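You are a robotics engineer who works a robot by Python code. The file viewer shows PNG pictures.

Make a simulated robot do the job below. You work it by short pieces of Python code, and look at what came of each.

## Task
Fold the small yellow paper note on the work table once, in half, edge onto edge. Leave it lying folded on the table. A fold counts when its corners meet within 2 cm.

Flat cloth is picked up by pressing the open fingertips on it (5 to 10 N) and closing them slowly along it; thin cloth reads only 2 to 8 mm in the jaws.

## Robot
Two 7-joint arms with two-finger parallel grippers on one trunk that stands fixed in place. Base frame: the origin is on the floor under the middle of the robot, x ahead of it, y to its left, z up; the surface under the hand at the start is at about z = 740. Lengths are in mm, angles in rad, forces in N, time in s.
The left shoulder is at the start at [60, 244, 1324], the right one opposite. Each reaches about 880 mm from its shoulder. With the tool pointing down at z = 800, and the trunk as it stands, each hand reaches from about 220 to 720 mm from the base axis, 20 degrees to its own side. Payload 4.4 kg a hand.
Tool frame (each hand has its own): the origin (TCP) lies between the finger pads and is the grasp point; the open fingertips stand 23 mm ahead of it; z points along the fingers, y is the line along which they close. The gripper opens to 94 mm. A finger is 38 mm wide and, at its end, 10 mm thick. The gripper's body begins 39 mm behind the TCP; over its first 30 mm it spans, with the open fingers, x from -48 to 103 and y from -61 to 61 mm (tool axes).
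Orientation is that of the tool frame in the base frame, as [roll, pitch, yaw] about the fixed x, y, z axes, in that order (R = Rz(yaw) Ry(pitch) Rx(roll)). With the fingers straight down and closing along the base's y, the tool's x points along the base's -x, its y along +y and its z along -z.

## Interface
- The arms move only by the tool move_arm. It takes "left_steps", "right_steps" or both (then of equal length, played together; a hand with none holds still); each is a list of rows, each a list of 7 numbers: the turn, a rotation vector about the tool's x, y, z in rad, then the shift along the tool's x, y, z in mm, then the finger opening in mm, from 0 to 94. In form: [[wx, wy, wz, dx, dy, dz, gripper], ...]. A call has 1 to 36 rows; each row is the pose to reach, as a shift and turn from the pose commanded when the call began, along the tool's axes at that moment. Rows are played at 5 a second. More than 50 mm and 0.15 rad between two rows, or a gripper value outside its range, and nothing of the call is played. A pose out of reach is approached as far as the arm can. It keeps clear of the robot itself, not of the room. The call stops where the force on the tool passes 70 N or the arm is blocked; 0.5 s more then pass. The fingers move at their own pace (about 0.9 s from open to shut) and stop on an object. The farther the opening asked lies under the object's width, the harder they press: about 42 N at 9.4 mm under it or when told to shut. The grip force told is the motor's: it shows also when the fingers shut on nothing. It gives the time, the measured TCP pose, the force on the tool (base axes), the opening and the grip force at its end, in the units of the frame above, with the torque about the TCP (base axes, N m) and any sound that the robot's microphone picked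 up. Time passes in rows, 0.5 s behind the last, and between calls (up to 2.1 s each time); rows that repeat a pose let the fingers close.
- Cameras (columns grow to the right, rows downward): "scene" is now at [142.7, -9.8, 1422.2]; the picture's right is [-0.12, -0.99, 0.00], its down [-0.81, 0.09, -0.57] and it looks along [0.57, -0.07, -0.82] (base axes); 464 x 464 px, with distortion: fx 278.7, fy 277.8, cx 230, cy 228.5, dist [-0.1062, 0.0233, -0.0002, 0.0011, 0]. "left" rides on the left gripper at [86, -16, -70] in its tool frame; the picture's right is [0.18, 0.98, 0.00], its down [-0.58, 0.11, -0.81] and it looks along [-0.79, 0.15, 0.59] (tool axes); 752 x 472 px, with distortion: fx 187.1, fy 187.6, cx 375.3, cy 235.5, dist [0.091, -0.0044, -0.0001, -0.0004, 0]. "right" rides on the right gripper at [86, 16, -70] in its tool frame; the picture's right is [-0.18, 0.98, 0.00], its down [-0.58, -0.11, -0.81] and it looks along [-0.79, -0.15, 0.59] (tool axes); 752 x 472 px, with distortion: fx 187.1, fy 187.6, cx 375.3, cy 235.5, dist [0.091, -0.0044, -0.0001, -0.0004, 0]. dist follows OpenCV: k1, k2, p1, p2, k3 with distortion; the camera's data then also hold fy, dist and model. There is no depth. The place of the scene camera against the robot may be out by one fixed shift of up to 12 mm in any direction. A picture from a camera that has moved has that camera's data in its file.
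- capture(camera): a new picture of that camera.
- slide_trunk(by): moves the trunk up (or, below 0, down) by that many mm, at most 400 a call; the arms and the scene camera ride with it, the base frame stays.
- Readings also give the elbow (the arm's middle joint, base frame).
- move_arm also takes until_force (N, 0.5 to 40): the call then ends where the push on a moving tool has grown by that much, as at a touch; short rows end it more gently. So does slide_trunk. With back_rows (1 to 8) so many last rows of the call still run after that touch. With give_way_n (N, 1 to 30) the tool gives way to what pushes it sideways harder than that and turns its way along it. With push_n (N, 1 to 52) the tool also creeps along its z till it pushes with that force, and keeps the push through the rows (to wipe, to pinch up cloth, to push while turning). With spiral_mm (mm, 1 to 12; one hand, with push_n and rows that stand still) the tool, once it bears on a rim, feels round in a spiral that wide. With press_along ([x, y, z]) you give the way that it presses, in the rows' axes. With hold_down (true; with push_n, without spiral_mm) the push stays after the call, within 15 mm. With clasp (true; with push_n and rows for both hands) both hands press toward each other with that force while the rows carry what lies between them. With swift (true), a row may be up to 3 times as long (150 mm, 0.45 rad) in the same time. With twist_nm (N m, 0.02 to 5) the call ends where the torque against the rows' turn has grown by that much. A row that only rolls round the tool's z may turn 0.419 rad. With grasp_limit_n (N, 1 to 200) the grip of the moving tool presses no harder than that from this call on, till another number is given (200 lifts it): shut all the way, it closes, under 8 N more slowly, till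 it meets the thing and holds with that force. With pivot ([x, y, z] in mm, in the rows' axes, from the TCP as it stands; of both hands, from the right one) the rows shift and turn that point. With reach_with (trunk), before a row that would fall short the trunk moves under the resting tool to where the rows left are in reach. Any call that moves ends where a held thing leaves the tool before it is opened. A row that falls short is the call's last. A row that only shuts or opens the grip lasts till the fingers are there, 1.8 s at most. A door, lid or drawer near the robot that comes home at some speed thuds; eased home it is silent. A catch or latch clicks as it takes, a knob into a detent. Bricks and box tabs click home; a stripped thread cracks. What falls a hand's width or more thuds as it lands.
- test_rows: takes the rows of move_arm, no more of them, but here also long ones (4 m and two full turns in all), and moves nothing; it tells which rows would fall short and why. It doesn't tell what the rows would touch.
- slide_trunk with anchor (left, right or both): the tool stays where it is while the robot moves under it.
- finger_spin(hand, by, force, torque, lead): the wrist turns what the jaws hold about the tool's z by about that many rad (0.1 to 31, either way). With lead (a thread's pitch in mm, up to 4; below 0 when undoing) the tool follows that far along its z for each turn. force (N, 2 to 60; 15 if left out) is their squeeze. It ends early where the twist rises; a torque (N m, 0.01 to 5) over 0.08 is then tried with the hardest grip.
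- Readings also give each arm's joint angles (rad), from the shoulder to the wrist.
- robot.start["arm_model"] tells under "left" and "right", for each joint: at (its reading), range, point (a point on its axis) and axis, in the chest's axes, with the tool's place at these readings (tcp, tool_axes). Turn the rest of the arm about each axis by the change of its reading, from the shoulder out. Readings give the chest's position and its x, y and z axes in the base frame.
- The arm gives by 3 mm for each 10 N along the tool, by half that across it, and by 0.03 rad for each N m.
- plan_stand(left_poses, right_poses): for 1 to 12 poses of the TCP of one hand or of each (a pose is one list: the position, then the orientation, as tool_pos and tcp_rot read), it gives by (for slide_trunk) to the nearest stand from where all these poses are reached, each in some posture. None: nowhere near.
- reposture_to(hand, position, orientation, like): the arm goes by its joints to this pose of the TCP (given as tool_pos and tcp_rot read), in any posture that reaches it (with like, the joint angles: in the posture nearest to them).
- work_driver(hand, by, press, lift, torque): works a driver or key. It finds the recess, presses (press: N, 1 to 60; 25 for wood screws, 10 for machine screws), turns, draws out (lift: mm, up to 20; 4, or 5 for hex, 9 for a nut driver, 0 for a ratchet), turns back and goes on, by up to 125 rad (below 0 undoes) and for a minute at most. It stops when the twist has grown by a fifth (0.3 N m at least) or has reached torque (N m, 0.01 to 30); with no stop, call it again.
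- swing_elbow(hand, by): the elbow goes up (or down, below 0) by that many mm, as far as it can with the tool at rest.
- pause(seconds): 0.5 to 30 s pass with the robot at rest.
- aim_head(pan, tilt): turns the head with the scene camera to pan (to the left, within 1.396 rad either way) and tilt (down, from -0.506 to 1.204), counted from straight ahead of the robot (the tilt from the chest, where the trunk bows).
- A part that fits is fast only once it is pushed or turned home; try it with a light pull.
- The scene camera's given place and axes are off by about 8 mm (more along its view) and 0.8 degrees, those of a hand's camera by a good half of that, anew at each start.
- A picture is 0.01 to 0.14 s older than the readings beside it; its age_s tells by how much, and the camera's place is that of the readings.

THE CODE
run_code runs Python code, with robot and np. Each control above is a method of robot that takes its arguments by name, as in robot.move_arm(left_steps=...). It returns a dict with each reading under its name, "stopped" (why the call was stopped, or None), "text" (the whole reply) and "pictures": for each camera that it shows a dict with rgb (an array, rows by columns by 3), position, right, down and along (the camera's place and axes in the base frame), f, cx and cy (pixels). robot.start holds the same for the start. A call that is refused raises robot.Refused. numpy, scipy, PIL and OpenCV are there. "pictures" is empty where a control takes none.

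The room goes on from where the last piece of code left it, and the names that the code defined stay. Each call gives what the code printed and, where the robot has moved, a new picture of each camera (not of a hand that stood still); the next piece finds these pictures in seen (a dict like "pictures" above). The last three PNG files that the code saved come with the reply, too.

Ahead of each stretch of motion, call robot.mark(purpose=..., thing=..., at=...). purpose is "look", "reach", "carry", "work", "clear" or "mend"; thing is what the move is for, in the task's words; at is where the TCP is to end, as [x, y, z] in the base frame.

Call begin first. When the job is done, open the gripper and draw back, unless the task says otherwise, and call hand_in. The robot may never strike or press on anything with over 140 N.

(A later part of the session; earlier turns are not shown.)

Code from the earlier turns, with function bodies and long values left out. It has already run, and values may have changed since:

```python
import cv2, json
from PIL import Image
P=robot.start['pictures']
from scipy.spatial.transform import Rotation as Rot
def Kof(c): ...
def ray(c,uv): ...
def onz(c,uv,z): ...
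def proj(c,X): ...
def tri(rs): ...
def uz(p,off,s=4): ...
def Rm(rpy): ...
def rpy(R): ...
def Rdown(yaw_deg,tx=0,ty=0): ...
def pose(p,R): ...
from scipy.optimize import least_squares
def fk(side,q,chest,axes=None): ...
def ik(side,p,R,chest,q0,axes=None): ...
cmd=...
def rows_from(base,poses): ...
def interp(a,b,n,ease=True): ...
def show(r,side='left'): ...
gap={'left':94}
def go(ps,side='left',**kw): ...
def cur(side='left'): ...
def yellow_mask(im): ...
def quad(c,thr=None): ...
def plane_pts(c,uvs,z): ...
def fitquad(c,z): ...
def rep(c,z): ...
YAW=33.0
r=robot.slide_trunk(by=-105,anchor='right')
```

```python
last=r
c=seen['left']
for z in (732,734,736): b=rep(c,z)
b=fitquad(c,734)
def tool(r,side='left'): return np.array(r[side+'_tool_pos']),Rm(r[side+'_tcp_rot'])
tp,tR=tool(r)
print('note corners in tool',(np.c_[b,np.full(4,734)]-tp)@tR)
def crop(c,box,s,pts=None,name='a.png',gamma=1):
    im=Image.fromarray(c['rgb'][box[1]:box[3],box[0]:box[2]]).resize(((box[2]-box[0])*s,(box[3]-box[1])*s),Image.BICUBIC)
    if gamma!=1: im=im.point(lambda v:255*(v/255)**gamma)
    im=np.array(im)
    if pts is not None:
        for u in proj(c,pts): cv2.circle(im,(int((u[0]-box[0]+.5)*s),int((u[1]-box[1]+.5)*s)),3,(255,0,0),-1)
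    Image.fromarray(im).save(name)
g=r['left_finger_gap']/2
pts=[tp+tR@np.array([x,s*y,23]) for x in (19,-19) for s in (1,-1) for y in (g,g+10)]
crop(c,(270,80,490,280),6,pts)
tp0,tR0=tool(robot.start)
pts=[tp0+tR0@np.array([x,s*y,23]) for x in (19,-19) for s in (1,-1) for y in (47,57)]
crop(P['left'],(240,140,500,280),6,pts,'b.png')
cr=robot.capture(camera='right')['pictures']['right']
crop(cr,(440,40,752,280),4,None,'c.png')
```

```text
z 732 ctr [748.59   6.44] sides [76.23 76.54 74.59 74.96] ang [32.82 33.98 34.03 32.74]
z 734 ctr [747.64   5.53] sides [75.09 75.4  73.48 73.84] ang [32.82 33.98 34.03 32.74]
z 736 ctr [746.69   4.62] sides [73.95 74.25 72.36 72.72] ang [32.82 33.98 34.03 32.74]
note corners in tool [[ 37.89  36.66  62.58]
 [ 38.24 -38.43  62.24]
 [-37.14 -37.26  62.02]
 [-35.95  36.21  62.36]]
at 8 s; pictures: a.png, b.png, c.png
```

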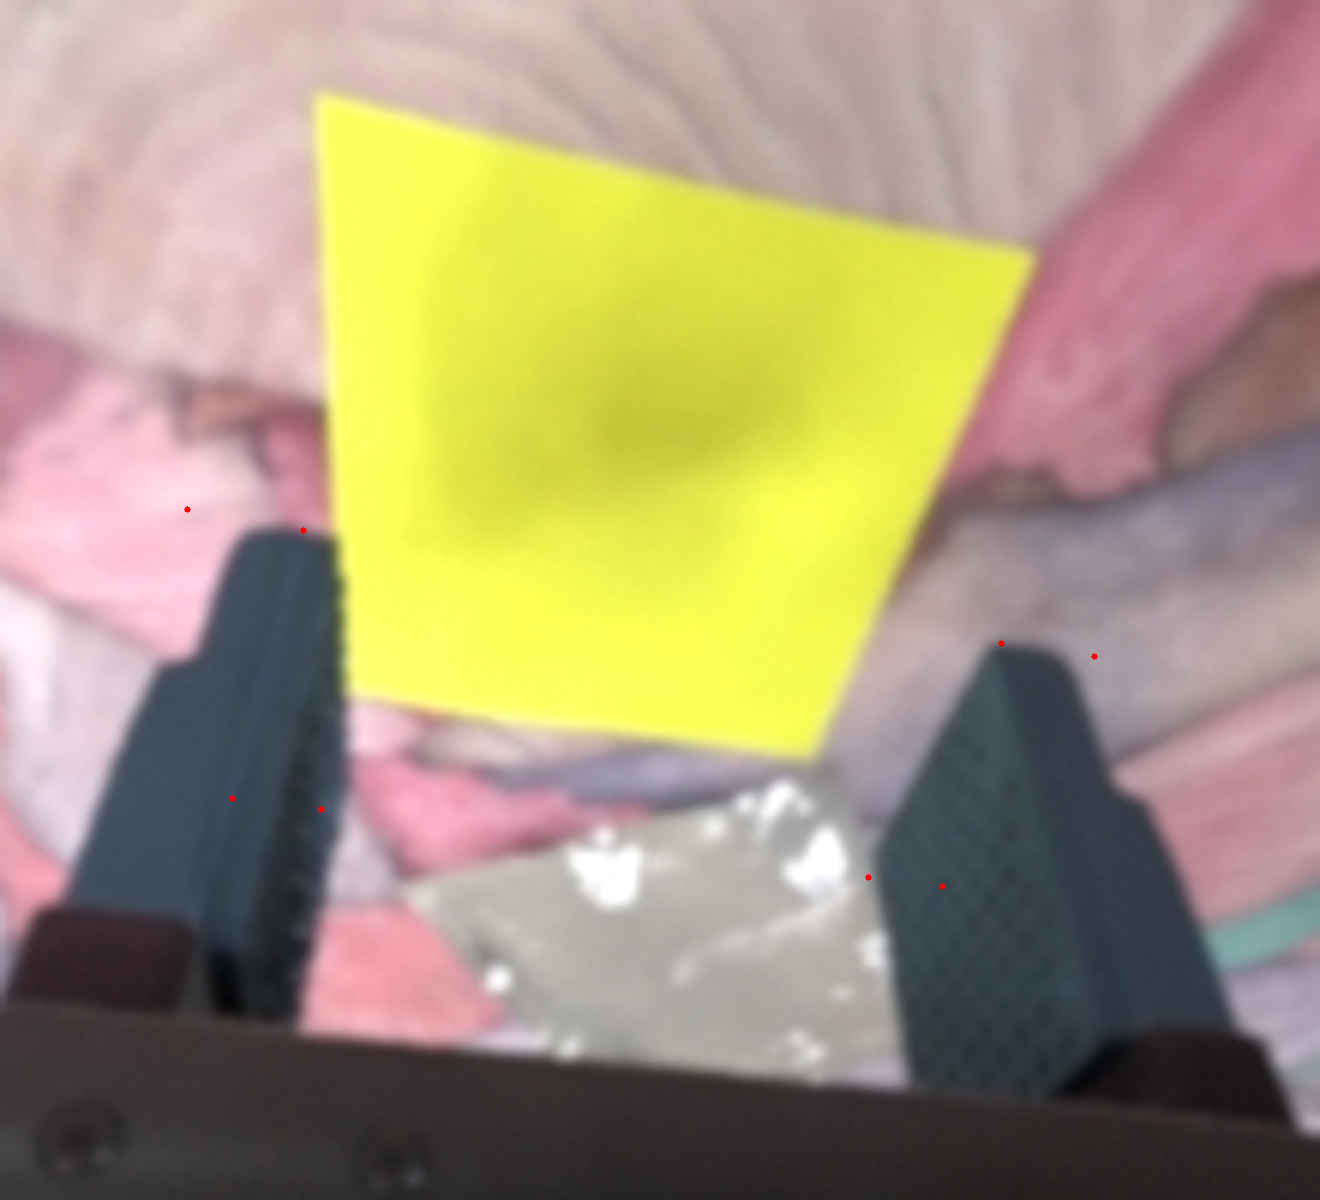

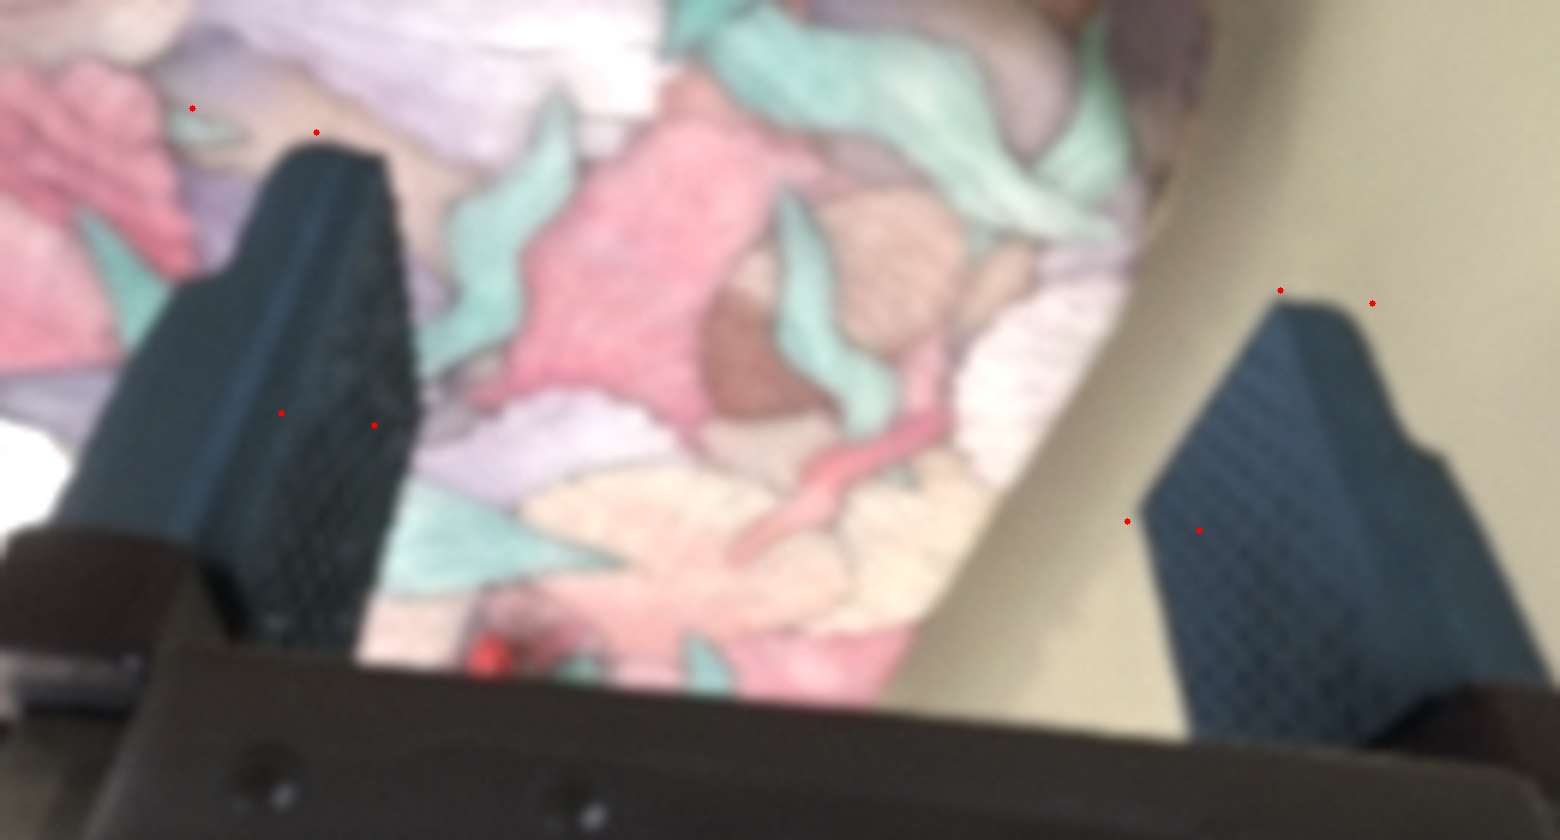

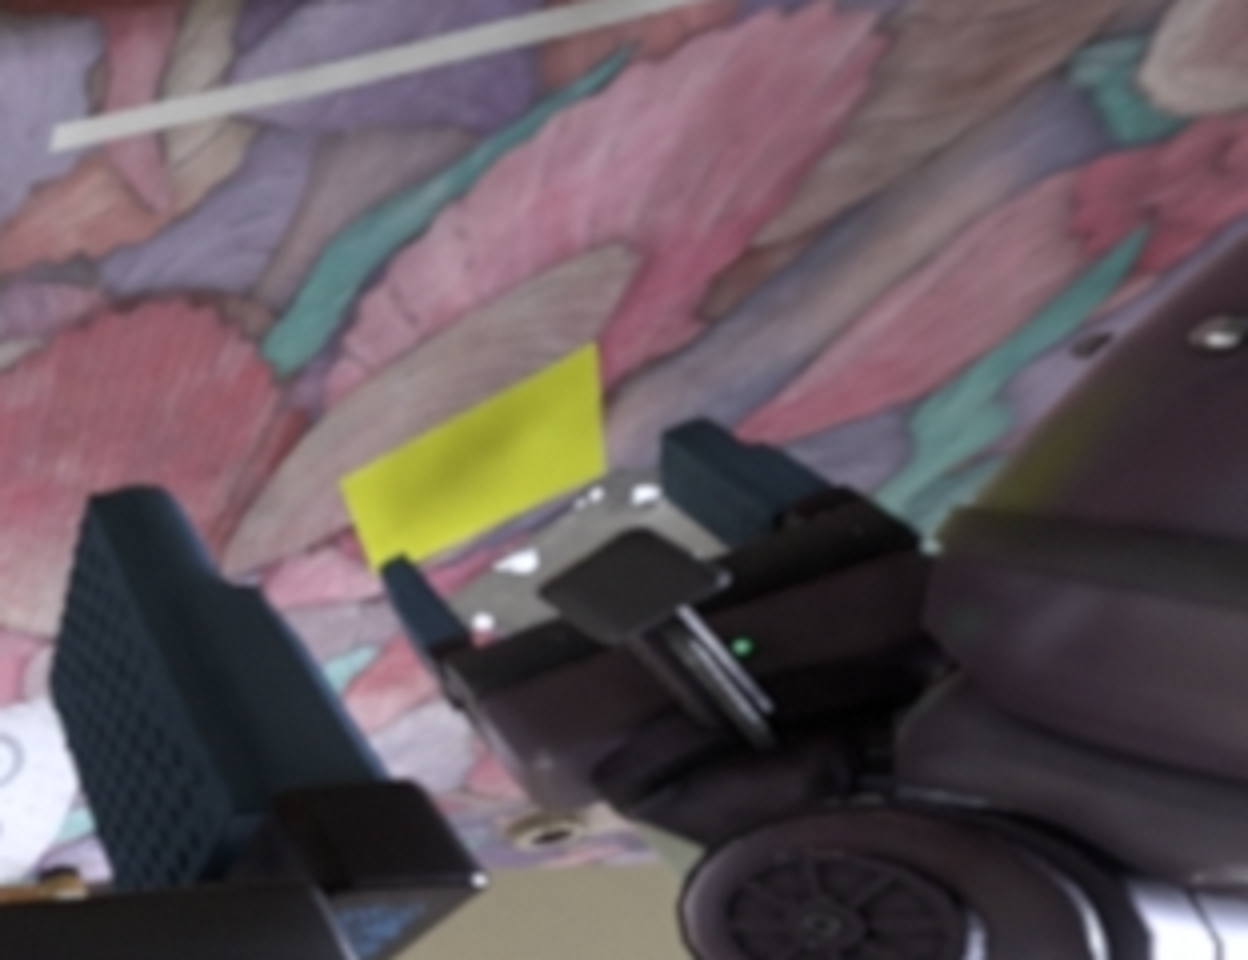

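```python
c3=c; r3=last
def nominal(c,r,side='left'):
    tp,tR=tool(r,side); Rc=np.stack([c['right'],c['down'],c['along']],1)
    return tR.T@(c['position']-tp), tR.T@Rc
pc,Rc=nominal(c3,r3); print(pc,Rc.T)
def camcorr(c,x):
    Rw=np.stack([c['right'],c['down'],c['along']],1)
    U,_,Vt=np.linalg.svd(Rw); Rw=U@Vt
    Rt=Rw@Rc.T
    d=dict(c); d['position']=c['position']+Rt@x[:3]
    Rn=Rw@Rot.from_rotvec(x[3:6]).as_matrix(); d['right'],d['down'],d['along']=Rn.T
    return d
fo=[(P['left'],robot.start,93.9,(240,140),{(1,-1):(383,157),(-1,-1):(421,408),(1,1):(1281,299),(-1,1):(1141,507)}),
    (c3,r3,68.9,(270,80),{(1,-1):(338,540),(-1,-1):(352,790),(1,1):(998,645),(-1,1):(874,858)})]
views=[(cc,proj(cc,np.c_[fitquad(cc,734),np.full(4,734)])) for cc in (P['left'],c3)]
def sq(x):
    a=np.radians(x[3]); u=np.array([np.cos(a),np.sin(a),0]); v=np.array([-np.sin(a),np.cos(a),0])
    return np.array([x[:3]+x[4]/2*(i*u+j*v) for i,j in [(1,1),(1,-1),(-1,-1),(-1,1)]])
def res(x):
    out=[x[:3]/3,x[3:6]/0.007,[(x[6]-19)/1,(x[7]-23)/0.7,x[8]/0.5,(x[13]-75.5)/1]]
    for cc,rr,g,off,ob in fo:
        tp,tR=tool(rr); cn=camcorr(cc,x)
        for (sx,sy),uv in ob.items(): out.append((proj(cn,tp+tR@np.array([sx*x[6],sy*(g/2+x[8]),x[7]]))[0]-uz(uv,off,6))/0.7)
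    for cc,uv in views:
        pr=proj(camcorr(cc,x),sq(x[9:14]))
        for p in pr: out.append((p-uv[np.argmin(np.linalg.norm(uv-p,axis=1))])/0.7)
    return np.concatenate(out)
s=least_squares(res,np.r_[np.zeros(6),19,23,0,748,7,734,33,75]); XC=s.x[:6]
print(s.x[:3],np.degrees(s.x[3:6]),s.x[6:]); print(s.fun)
tp,tR=tool(r3); print((sq(s.x[9:14])-tp)@tR)
print(robot.test_rows(left_steps=rows_from((tp,tR),interp((tp,tR,69),(np.array([748,6,752]),Rdown(33),69),4)))['text'])
```

```text
[ 86.35 -16.11 -69.42] [[ 0.19  0.98  0.  ]
 [-0.58  0.11 -0.81]
 [-0.79  0.15  0.59]]
[ 3.51 -3.29 -4.71] [-0.13  0.01 -0.05] [ 17.8   23.27   0.01 747.65   1.82 737.12  33.22  75.87]
[ 1.17 -1.1  -1.57 -0.32  0.03 -0.13 -1.2   0.38  0.02  0.37 -1.88 -1.8
 -1.51  0.37 -1.49 -0.75 -1.12 -0.88  2.59  1.17  0.72  0.65  0.92  1.01
  1.59  0.47 -0.82 -0.09  0.62 -0.39  0.1   0.14  0.13  0.34  0.38  0.75
 -1.43 -0.77  0.44  0.63  0.29 -0.73]
[[-35.07  34.21  59.24]
 [-35.23 -41.66  58.89]
 [ 40.64 -41.82  59.12]
 [ 40.8   34.04  59.46]]
every row is in reach
at 8 s; pictures: scene
```

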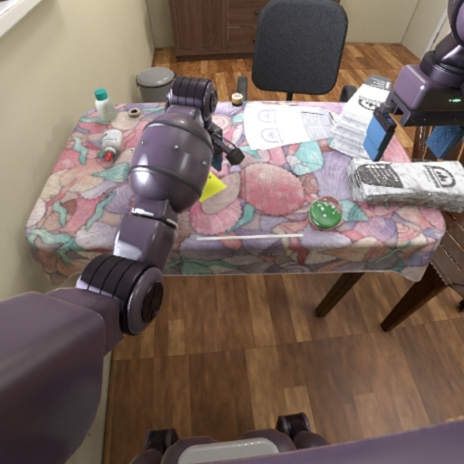

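```python
cmd['left']=tool(r3)
robot.mark(purpose='reach',thing='yellow paper note',at=[747.7,2.3,765])
r=go(interp(cur(),(np.array([747.7,2.3,765]),Rdown(33.2),69),4))
last=r
```

```text
t 9.4 stopped None pos [747.7, 3.0, 764.7] rot [-3.136, 0.002, -2.566] F [-0.7, 0.1, 3.2] T [0.11, 0.12, -0.01] gap 68.9 gf 0.1 elb [430.6, 122.0, 852.6]
at 9 s; pictures: scene, left
```

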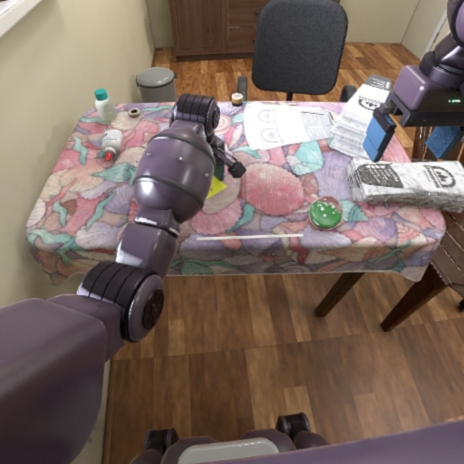

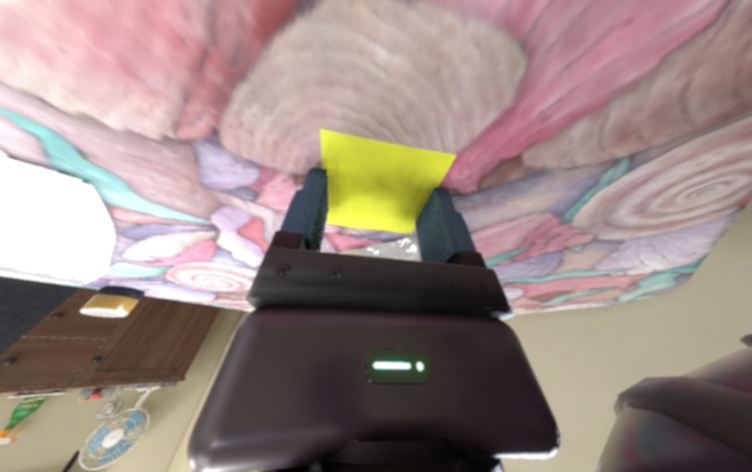

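```python
c4=seen['left']; r4=last
tp,tR=tool(r4); cn=camcorr(c4,XC)
g=r4['left_finger_gap']/2
pts=[tp+tR@np.array([x,s_*y,23]) for x in (17.8,-17.8) for s_ in (1,-1) for y in (g,)]+list(sq(s.x[9:14]))
crop(cn,(270,90,500,280),6,pts)
cr=robot.capture(camera='right')['pictures']['right']
crop(cr,(500,100,640,220),8,None,'c.png')
```

```text
at 9 s; pictures: a.png, c.png
```

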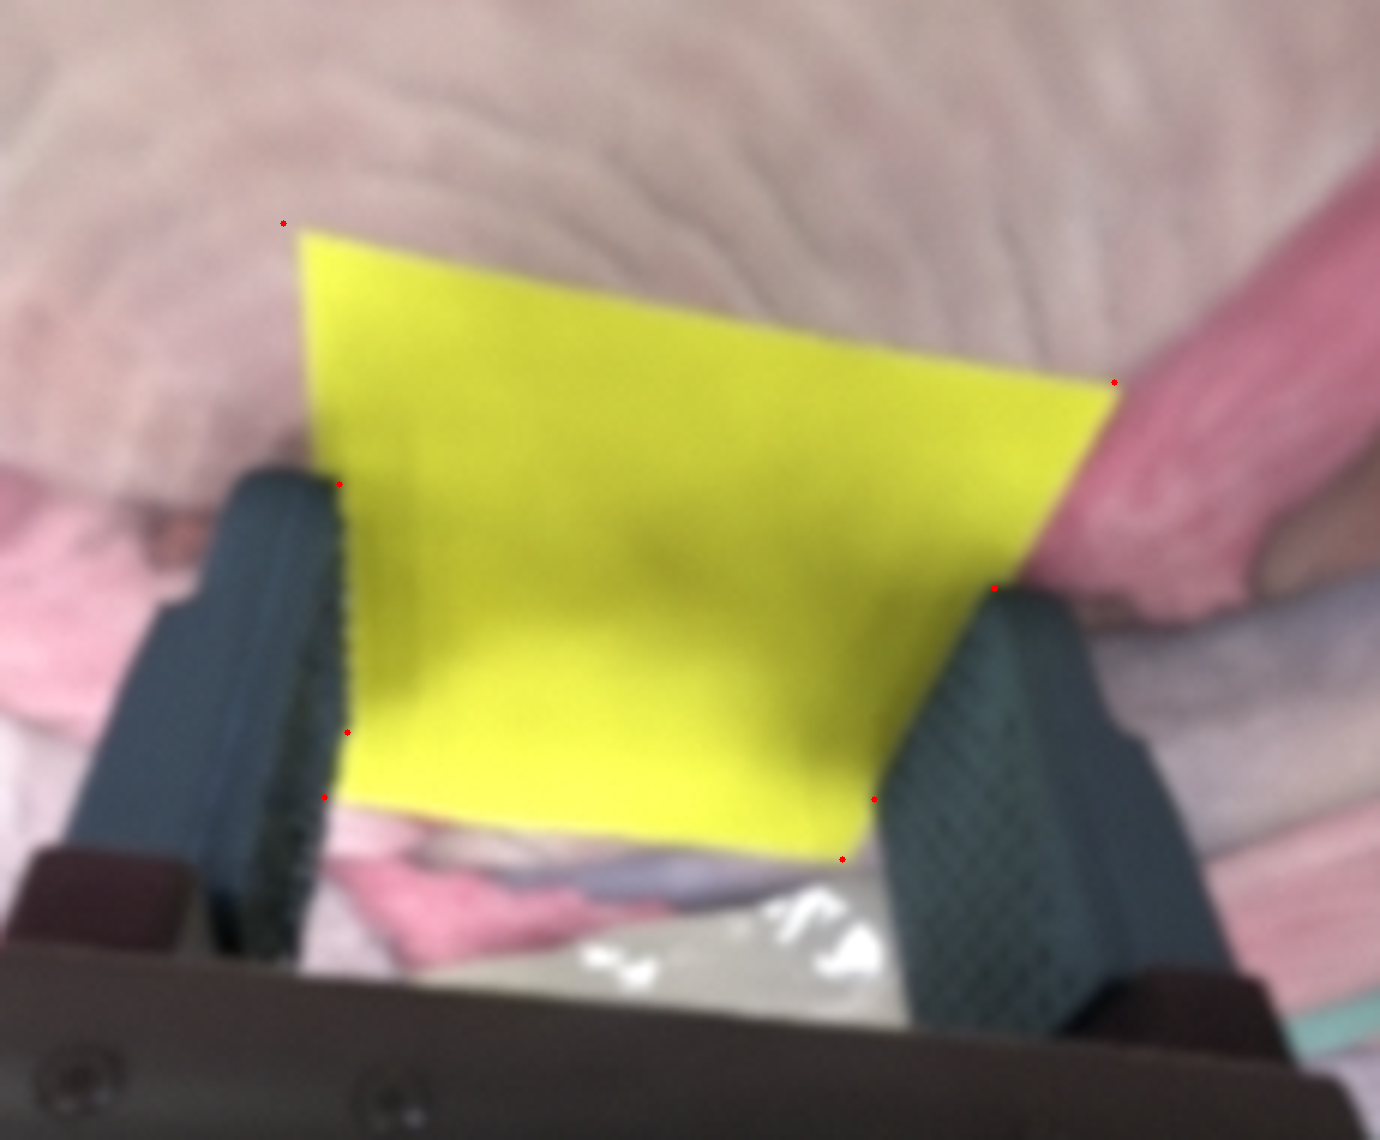

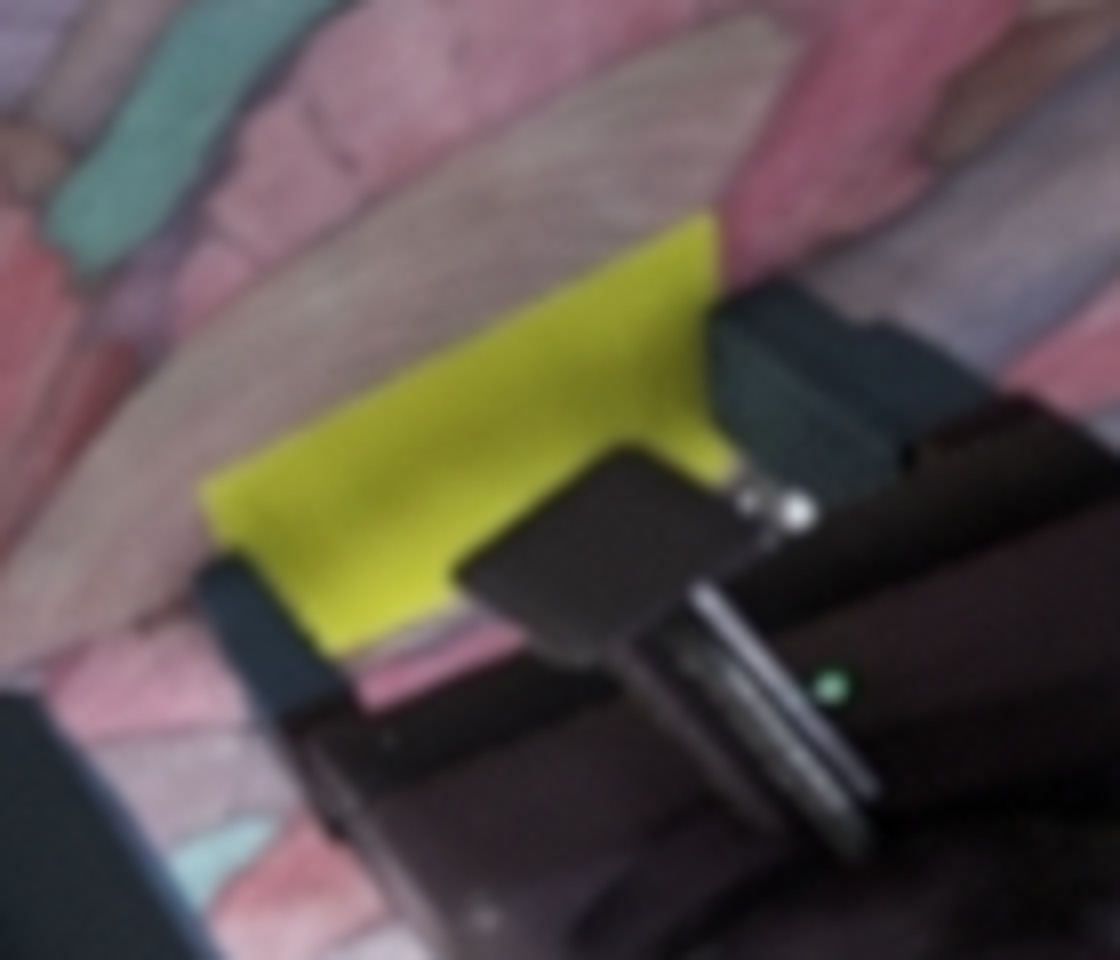

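```python
robot.mark(purpose='work',thing='yellow paper note',at=[747.7,2.5,763])
r=robot.move_arm(left_steps=[[-0.006,0,0,0,0,0,69]]*4,push_n=8,hold_down=True)
print(r['text']); last=r
tp,tR=tool(r); print('F tool',tR.T@r['left_force'],'T tool',tR.T@r['left_ft_torque'])
```

```text
t: 10.3
left_tool_pos: [747.9, 2.8, 764.5]
left_tcp_rot: [-3.14, 0.002, -2.567]
left_force: [-1.4, 0.9, 9.5]
left_mean force: [-0.71, 1.22, 7.73]
left_still pressing with: 8
left_ft_torque: [0.15, 0.09, -0.01]
left_finger_gap: 68.9
left_gripper_force: 0.0
left_joint angles: [1.225, -0.112, 0.04, 1.155, -0.068, -1.873, 0.935]
left_elbow: [427.6, 124.6, 853.0]
right_tool_pos: [564.3, -292.2, 988.2]
right_tcp_rot: [3.141, 0.0, -3.141]
right_force: [0.3, 0.3, 0.4]
right_mean force: [0.09, -0.04, 0.06]
right_ft_torque: [-0.03, 0.0, 0.0]
right_finger_gap: 94.0
right_gripper_force: 0.0
right_joint angles: [1.197, 1.443, -0.545, 2.201, 1.613, -1.726, 1.042]
right_elbow: [364.7, -570.3, 1098.5]
left joints allow a turn about the tool's z of: [4.538, -0.349]
trunk travel left (down, up): [-126.0, 262.0]
chest position: [143.1, -0.8, 1119.6]
chest axes: [[0.8986, 0.0, -0.4387], [0.0, 1.0, -0.0001], [0.4387, 0.0001, 0.8986]]
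head pan, tilt: [-0.117, 0.958]
F tool [ 0.67  1.5  -9.5 ] T tool [-0.17 -0.01  0.01]
at 10 s; pictures: scene
```

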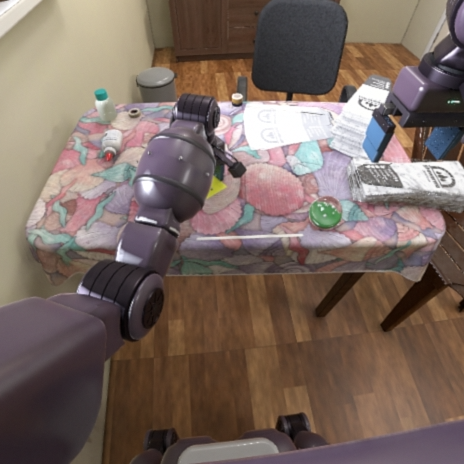

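```python
robot.mark(purpose='work',thing='yellow paper note',at=[747.8,2.7,764])
r=robot.move_arm(left_steps=[[-0.003,0,0,0,0,0,g] for g in (65.5,62,58.5,55,51.5,48)],push_n=8,hold_down=True)
show(r); last=r
tp,tR=tool(r); print('F tool',tR.T@r['left_force'],'T tool',tR.T@r['left_ft_torque'])
def look(box=(270,90,500,280)):
    cl=robot.capture(camera='left')['pictures']['left']; cr=robot.capture(camera='right')['pictures']['right']
    crop(cl,box,5); crop(cr,(490,90,650,230),6,None,'c.png',0.8); return cl,cr
cl,cr=look()
```

```text
t 19.9 stopped None pos [747.9, 2.7, 764.5] rot [-3.14, 0.001, -2.565] F [1.5, -0.8, 8.6] T [0.09, 0.07, -0.03] gap 47.9 gf 0.1 elb [427.6, 124.6, 853.0]
F tool [-0.83 -1.5  -8.6 ] T tool [-0.11  0.01  0.03]
at 20 s; pictures: scene, left, a.png, c.png
```

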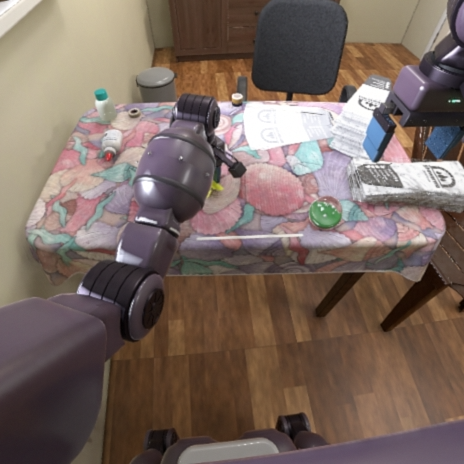

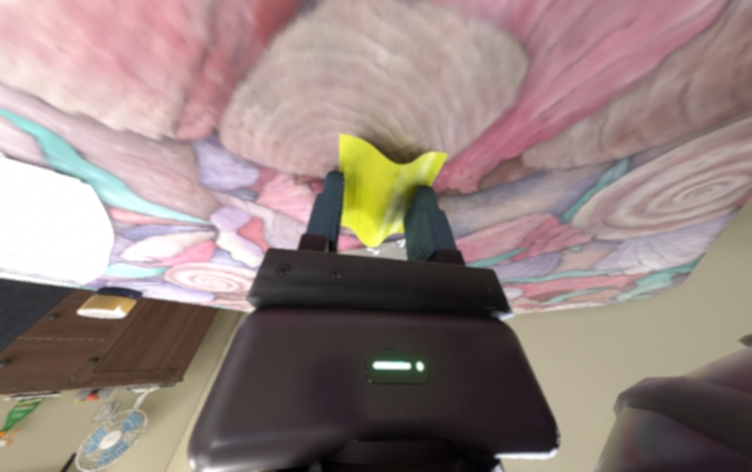

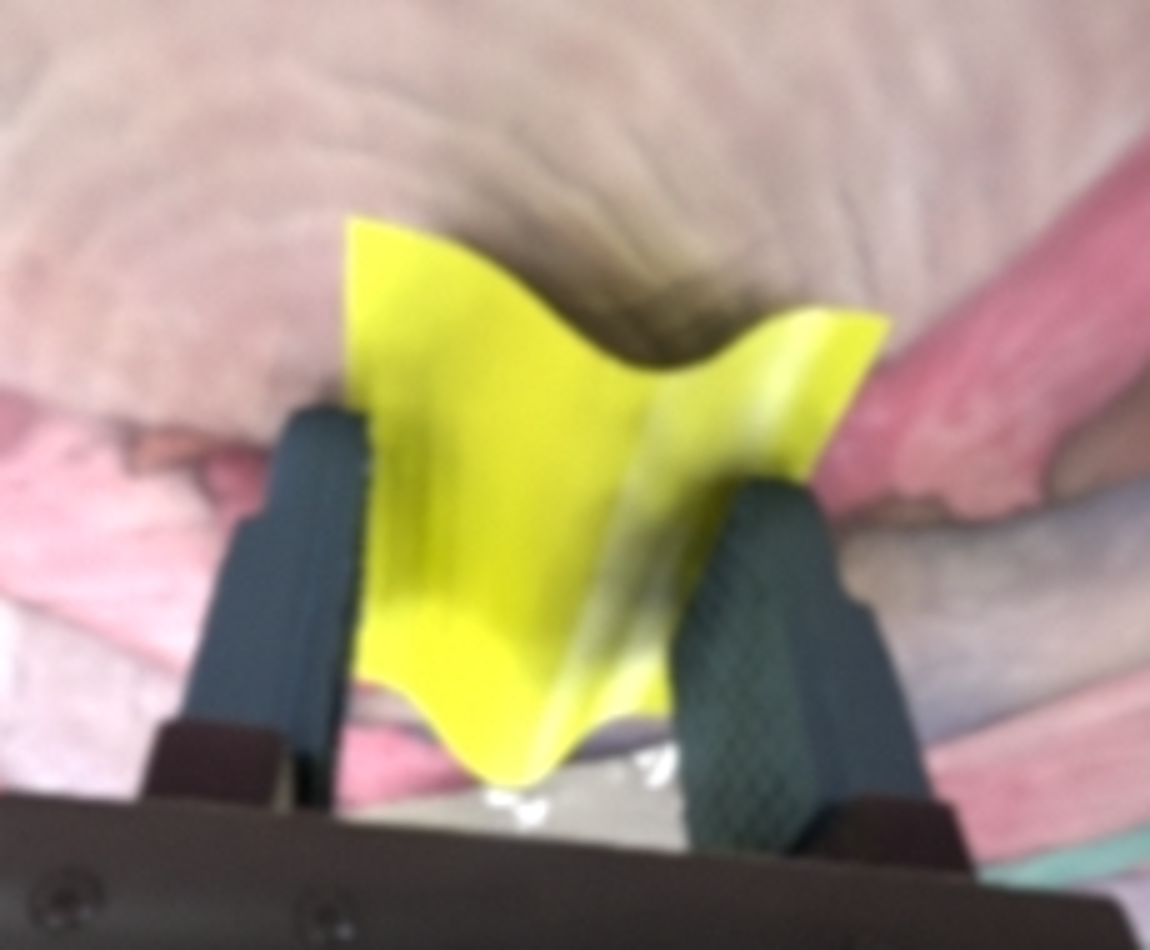

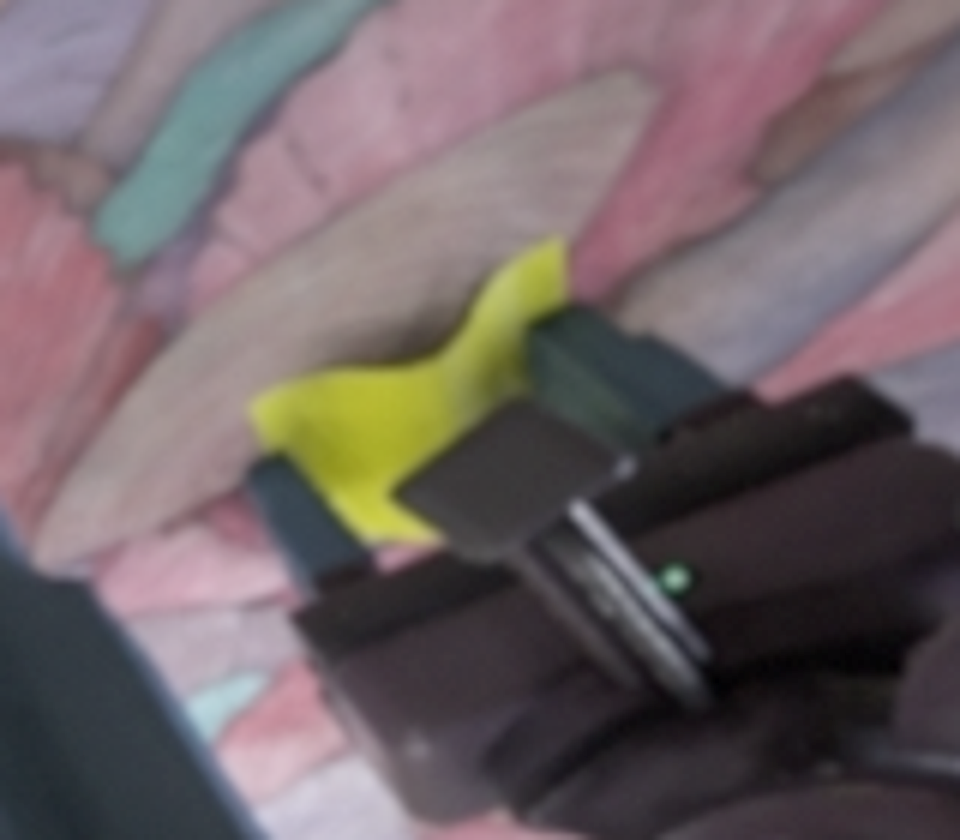

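```python
r=robot.move_arm(left_steps=[[0,0,0,0,0,0,g] for g in (39,30,22)],push_n=8,hold_down=True)
show(r); last=r
tp,tR=tool(r); print('F tool',tR.T@r['left_force'],'T tool',tR.T@r['left_ft_torque'])
cl,cr=look()
```

```text
t 21.3 stopped None pos [747.9, 2.6, 764.5] rot [3.141, 0.002, -2.565] F [0.1, 0.7, 7.7] T [0.03, 0.09, 0.01] gap 22.2 gf 0.8 elb [427.6, 124.6, 853.0]
F tool [-0.48  0.54 -7.7 ] T tool [-0.07  0.06 -0.01]
at 21 s; pictures: scene, left, a.png, c.png
```

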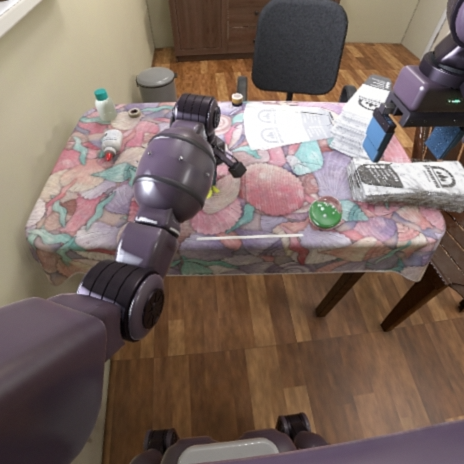

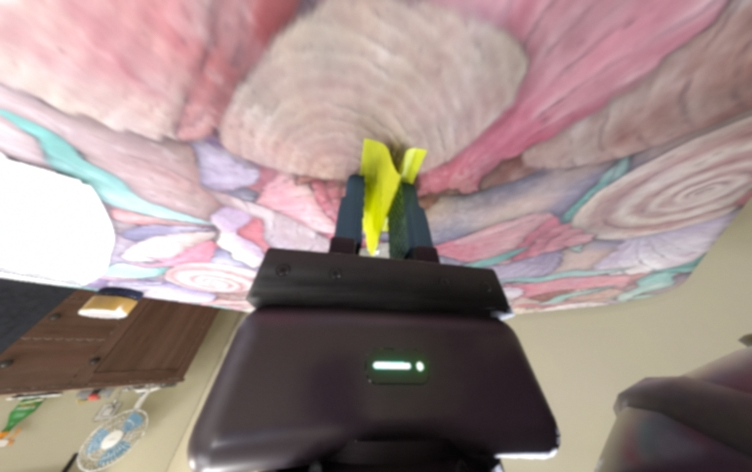

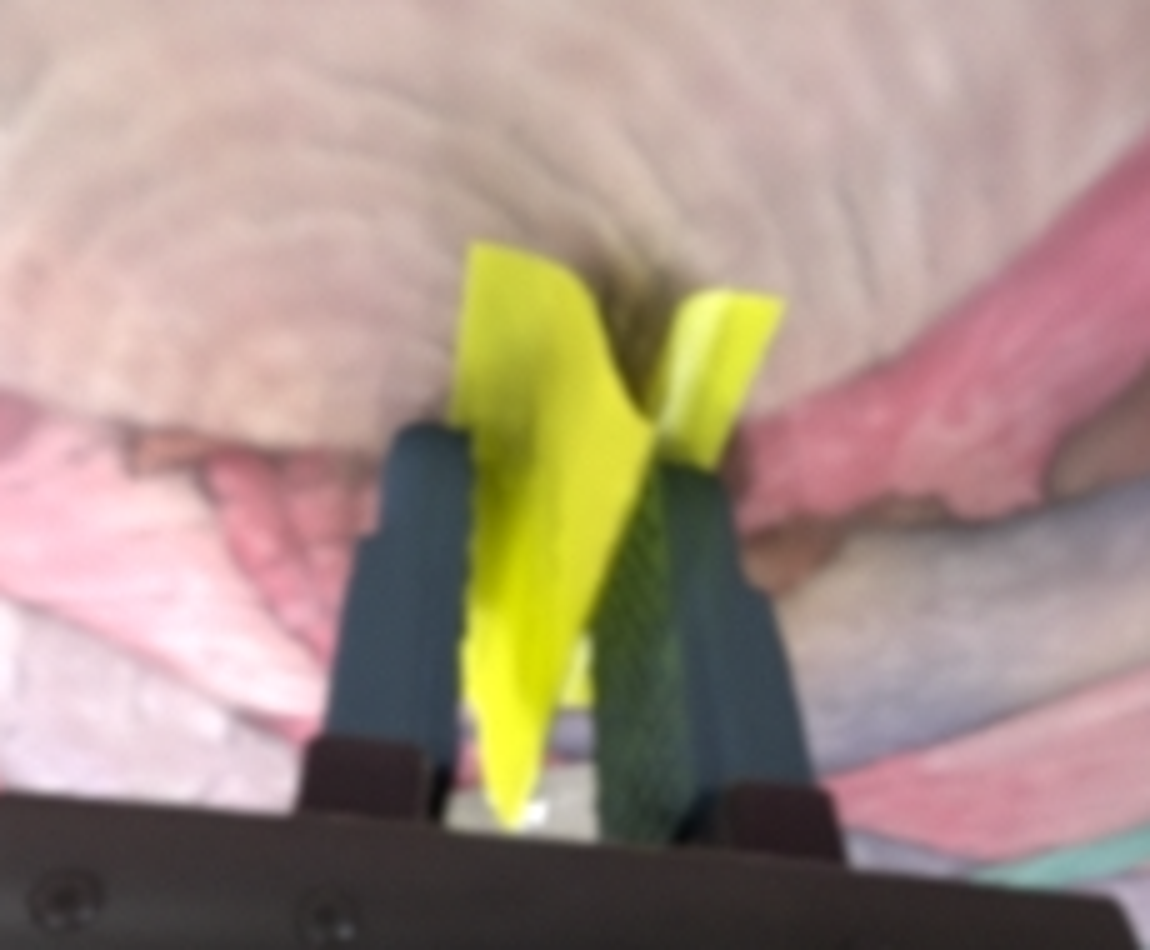

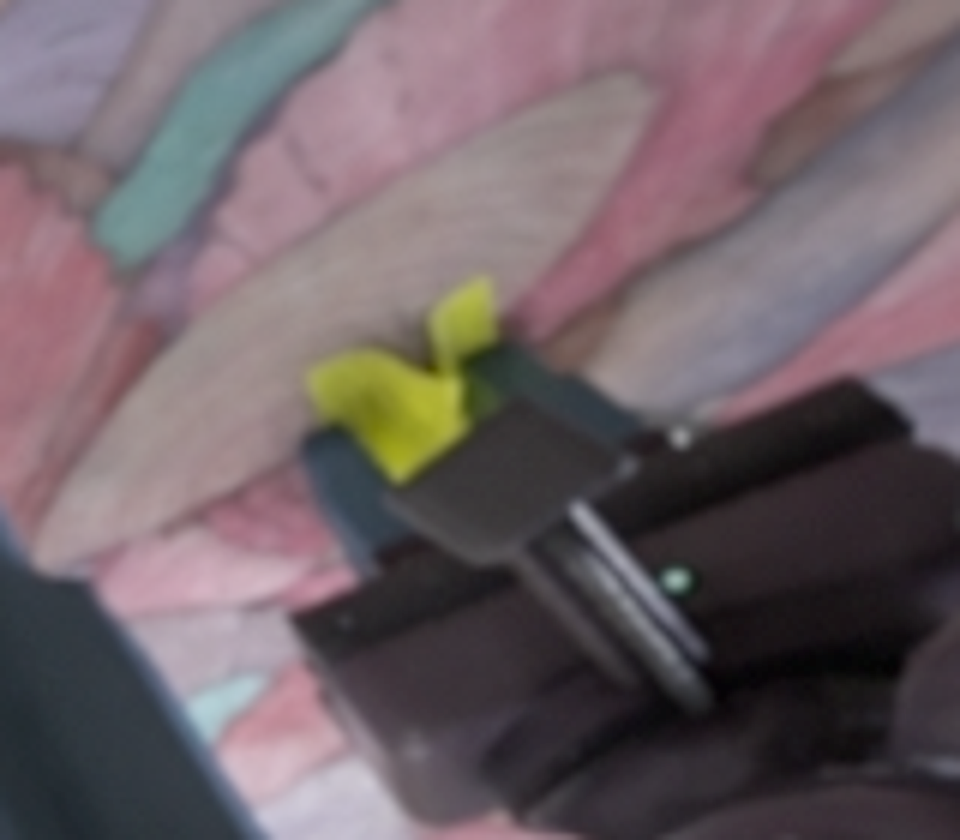

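```python
robot.mark(purpose='work',thing='yellow paper note',at=[747.9,2.6,766.5])
r=robot.move_arm(left_steps=[[0,0,0,0,0,-2,22],[0,0,0,0,0,-4,22]])
show(r); last=r
cl,cr=look((310,110,460,270))
```

```text
t 22.3 stopped None pos [748.0, 2.6, 764.6] rot [-3.141, 0.002, -2.564] F [0.5, 0.1, 1.5] T [0.0, -0.01, -0.03] gap 22.1 gf 0.5 elb [429.4, 126.2, 851.5]
at 22 s; pictures: scene, a.png, c.png
```

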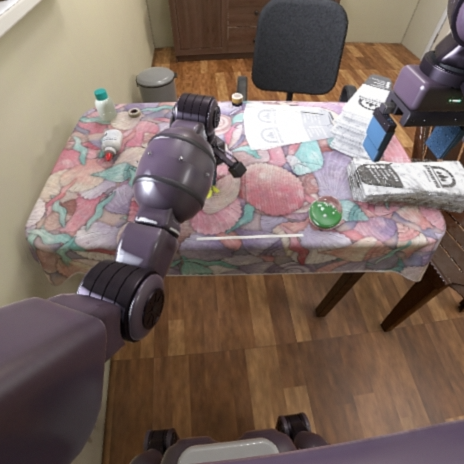

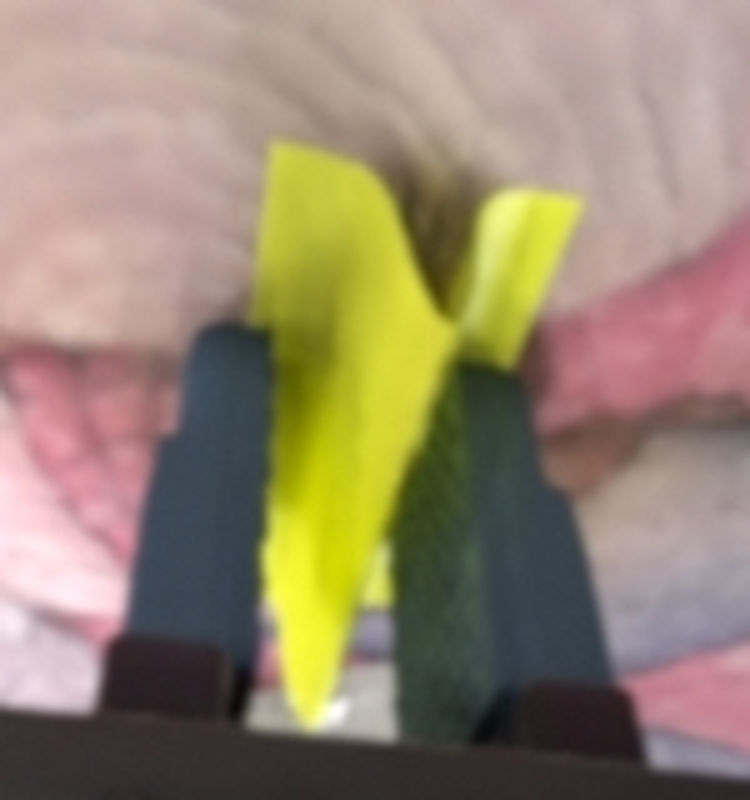

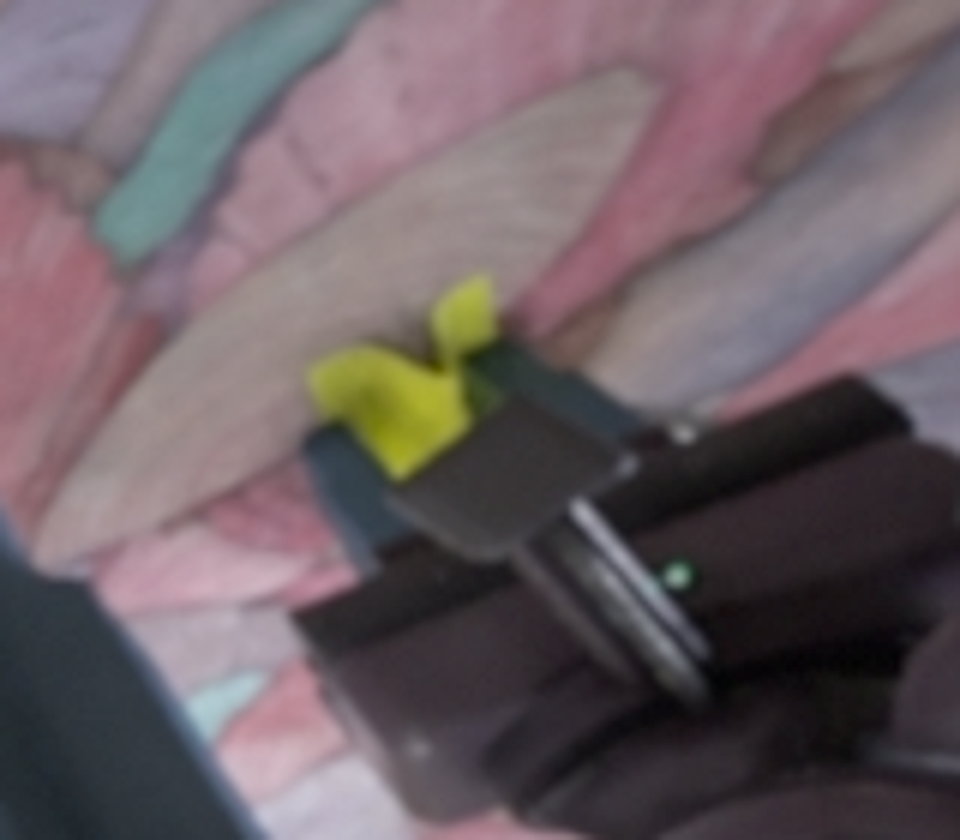

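```python
r=robot.move_arm(left_steps=[[0,0,0,0,0,-1.5,22],[0,0,0,0,0,-3,22]])
show(r); last=r
cl,cr=look((310,110,460,270))
```

```text
t 23.1 stopped None pos [747.9, 3.1, 765.8] rot [-3.141, 0.002, -2.564] F [-0.3, -0.3, -0.2] T [0.0, -0.02, 0.04] gap 22.1 gf 0.0 elb [429.2, 124.5, 852.1]
at 23 s; pictures: scene, a.png, c.png
```

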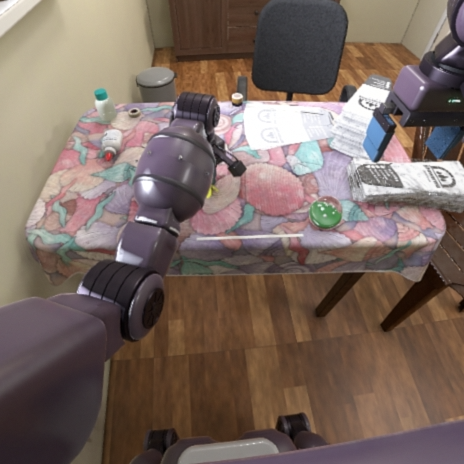

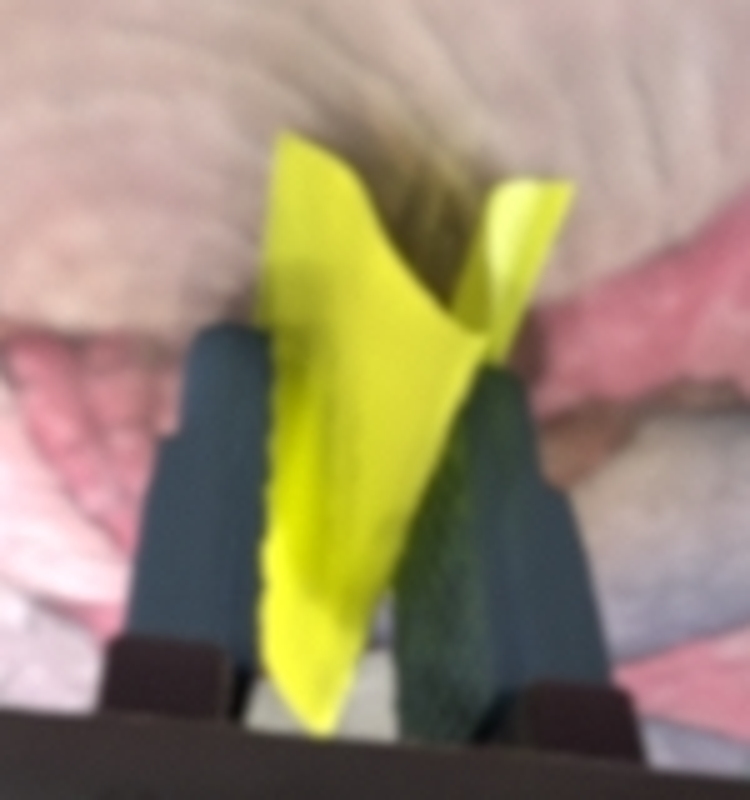

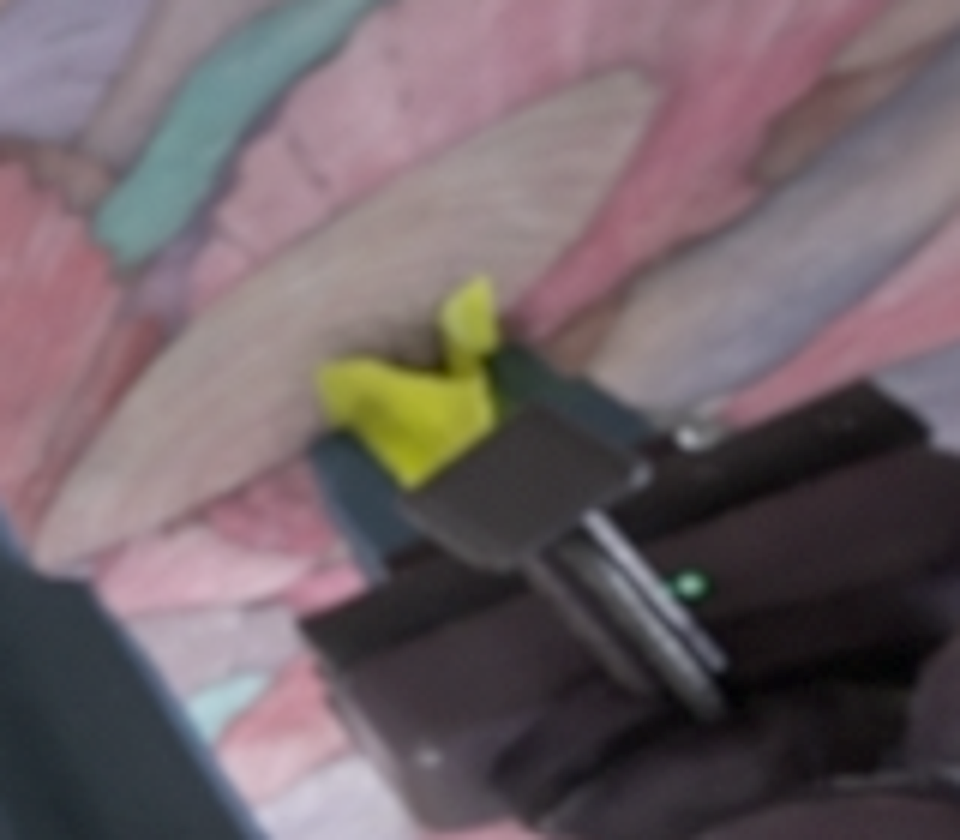

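```python
r=robot.move_arm(left_steps=[[0,0,0,0,0,0,g] for g in (16,10,5,0,0)])
show(r); last=r
cl,cr=look((310,110,460,270))
```

```text
t 25.3 stopped None pos [748.2, 3.1, 765.3] rot [3.14, -0.001, -2.566] F [0.3, 0.3, 0.1] T [0.0, 0.01, -0.02] gap 1.7 gf 42.0 elb [431.1, 121.7, 853.8]
at 25 s; pictures: scene, left, a.png, c.png
```

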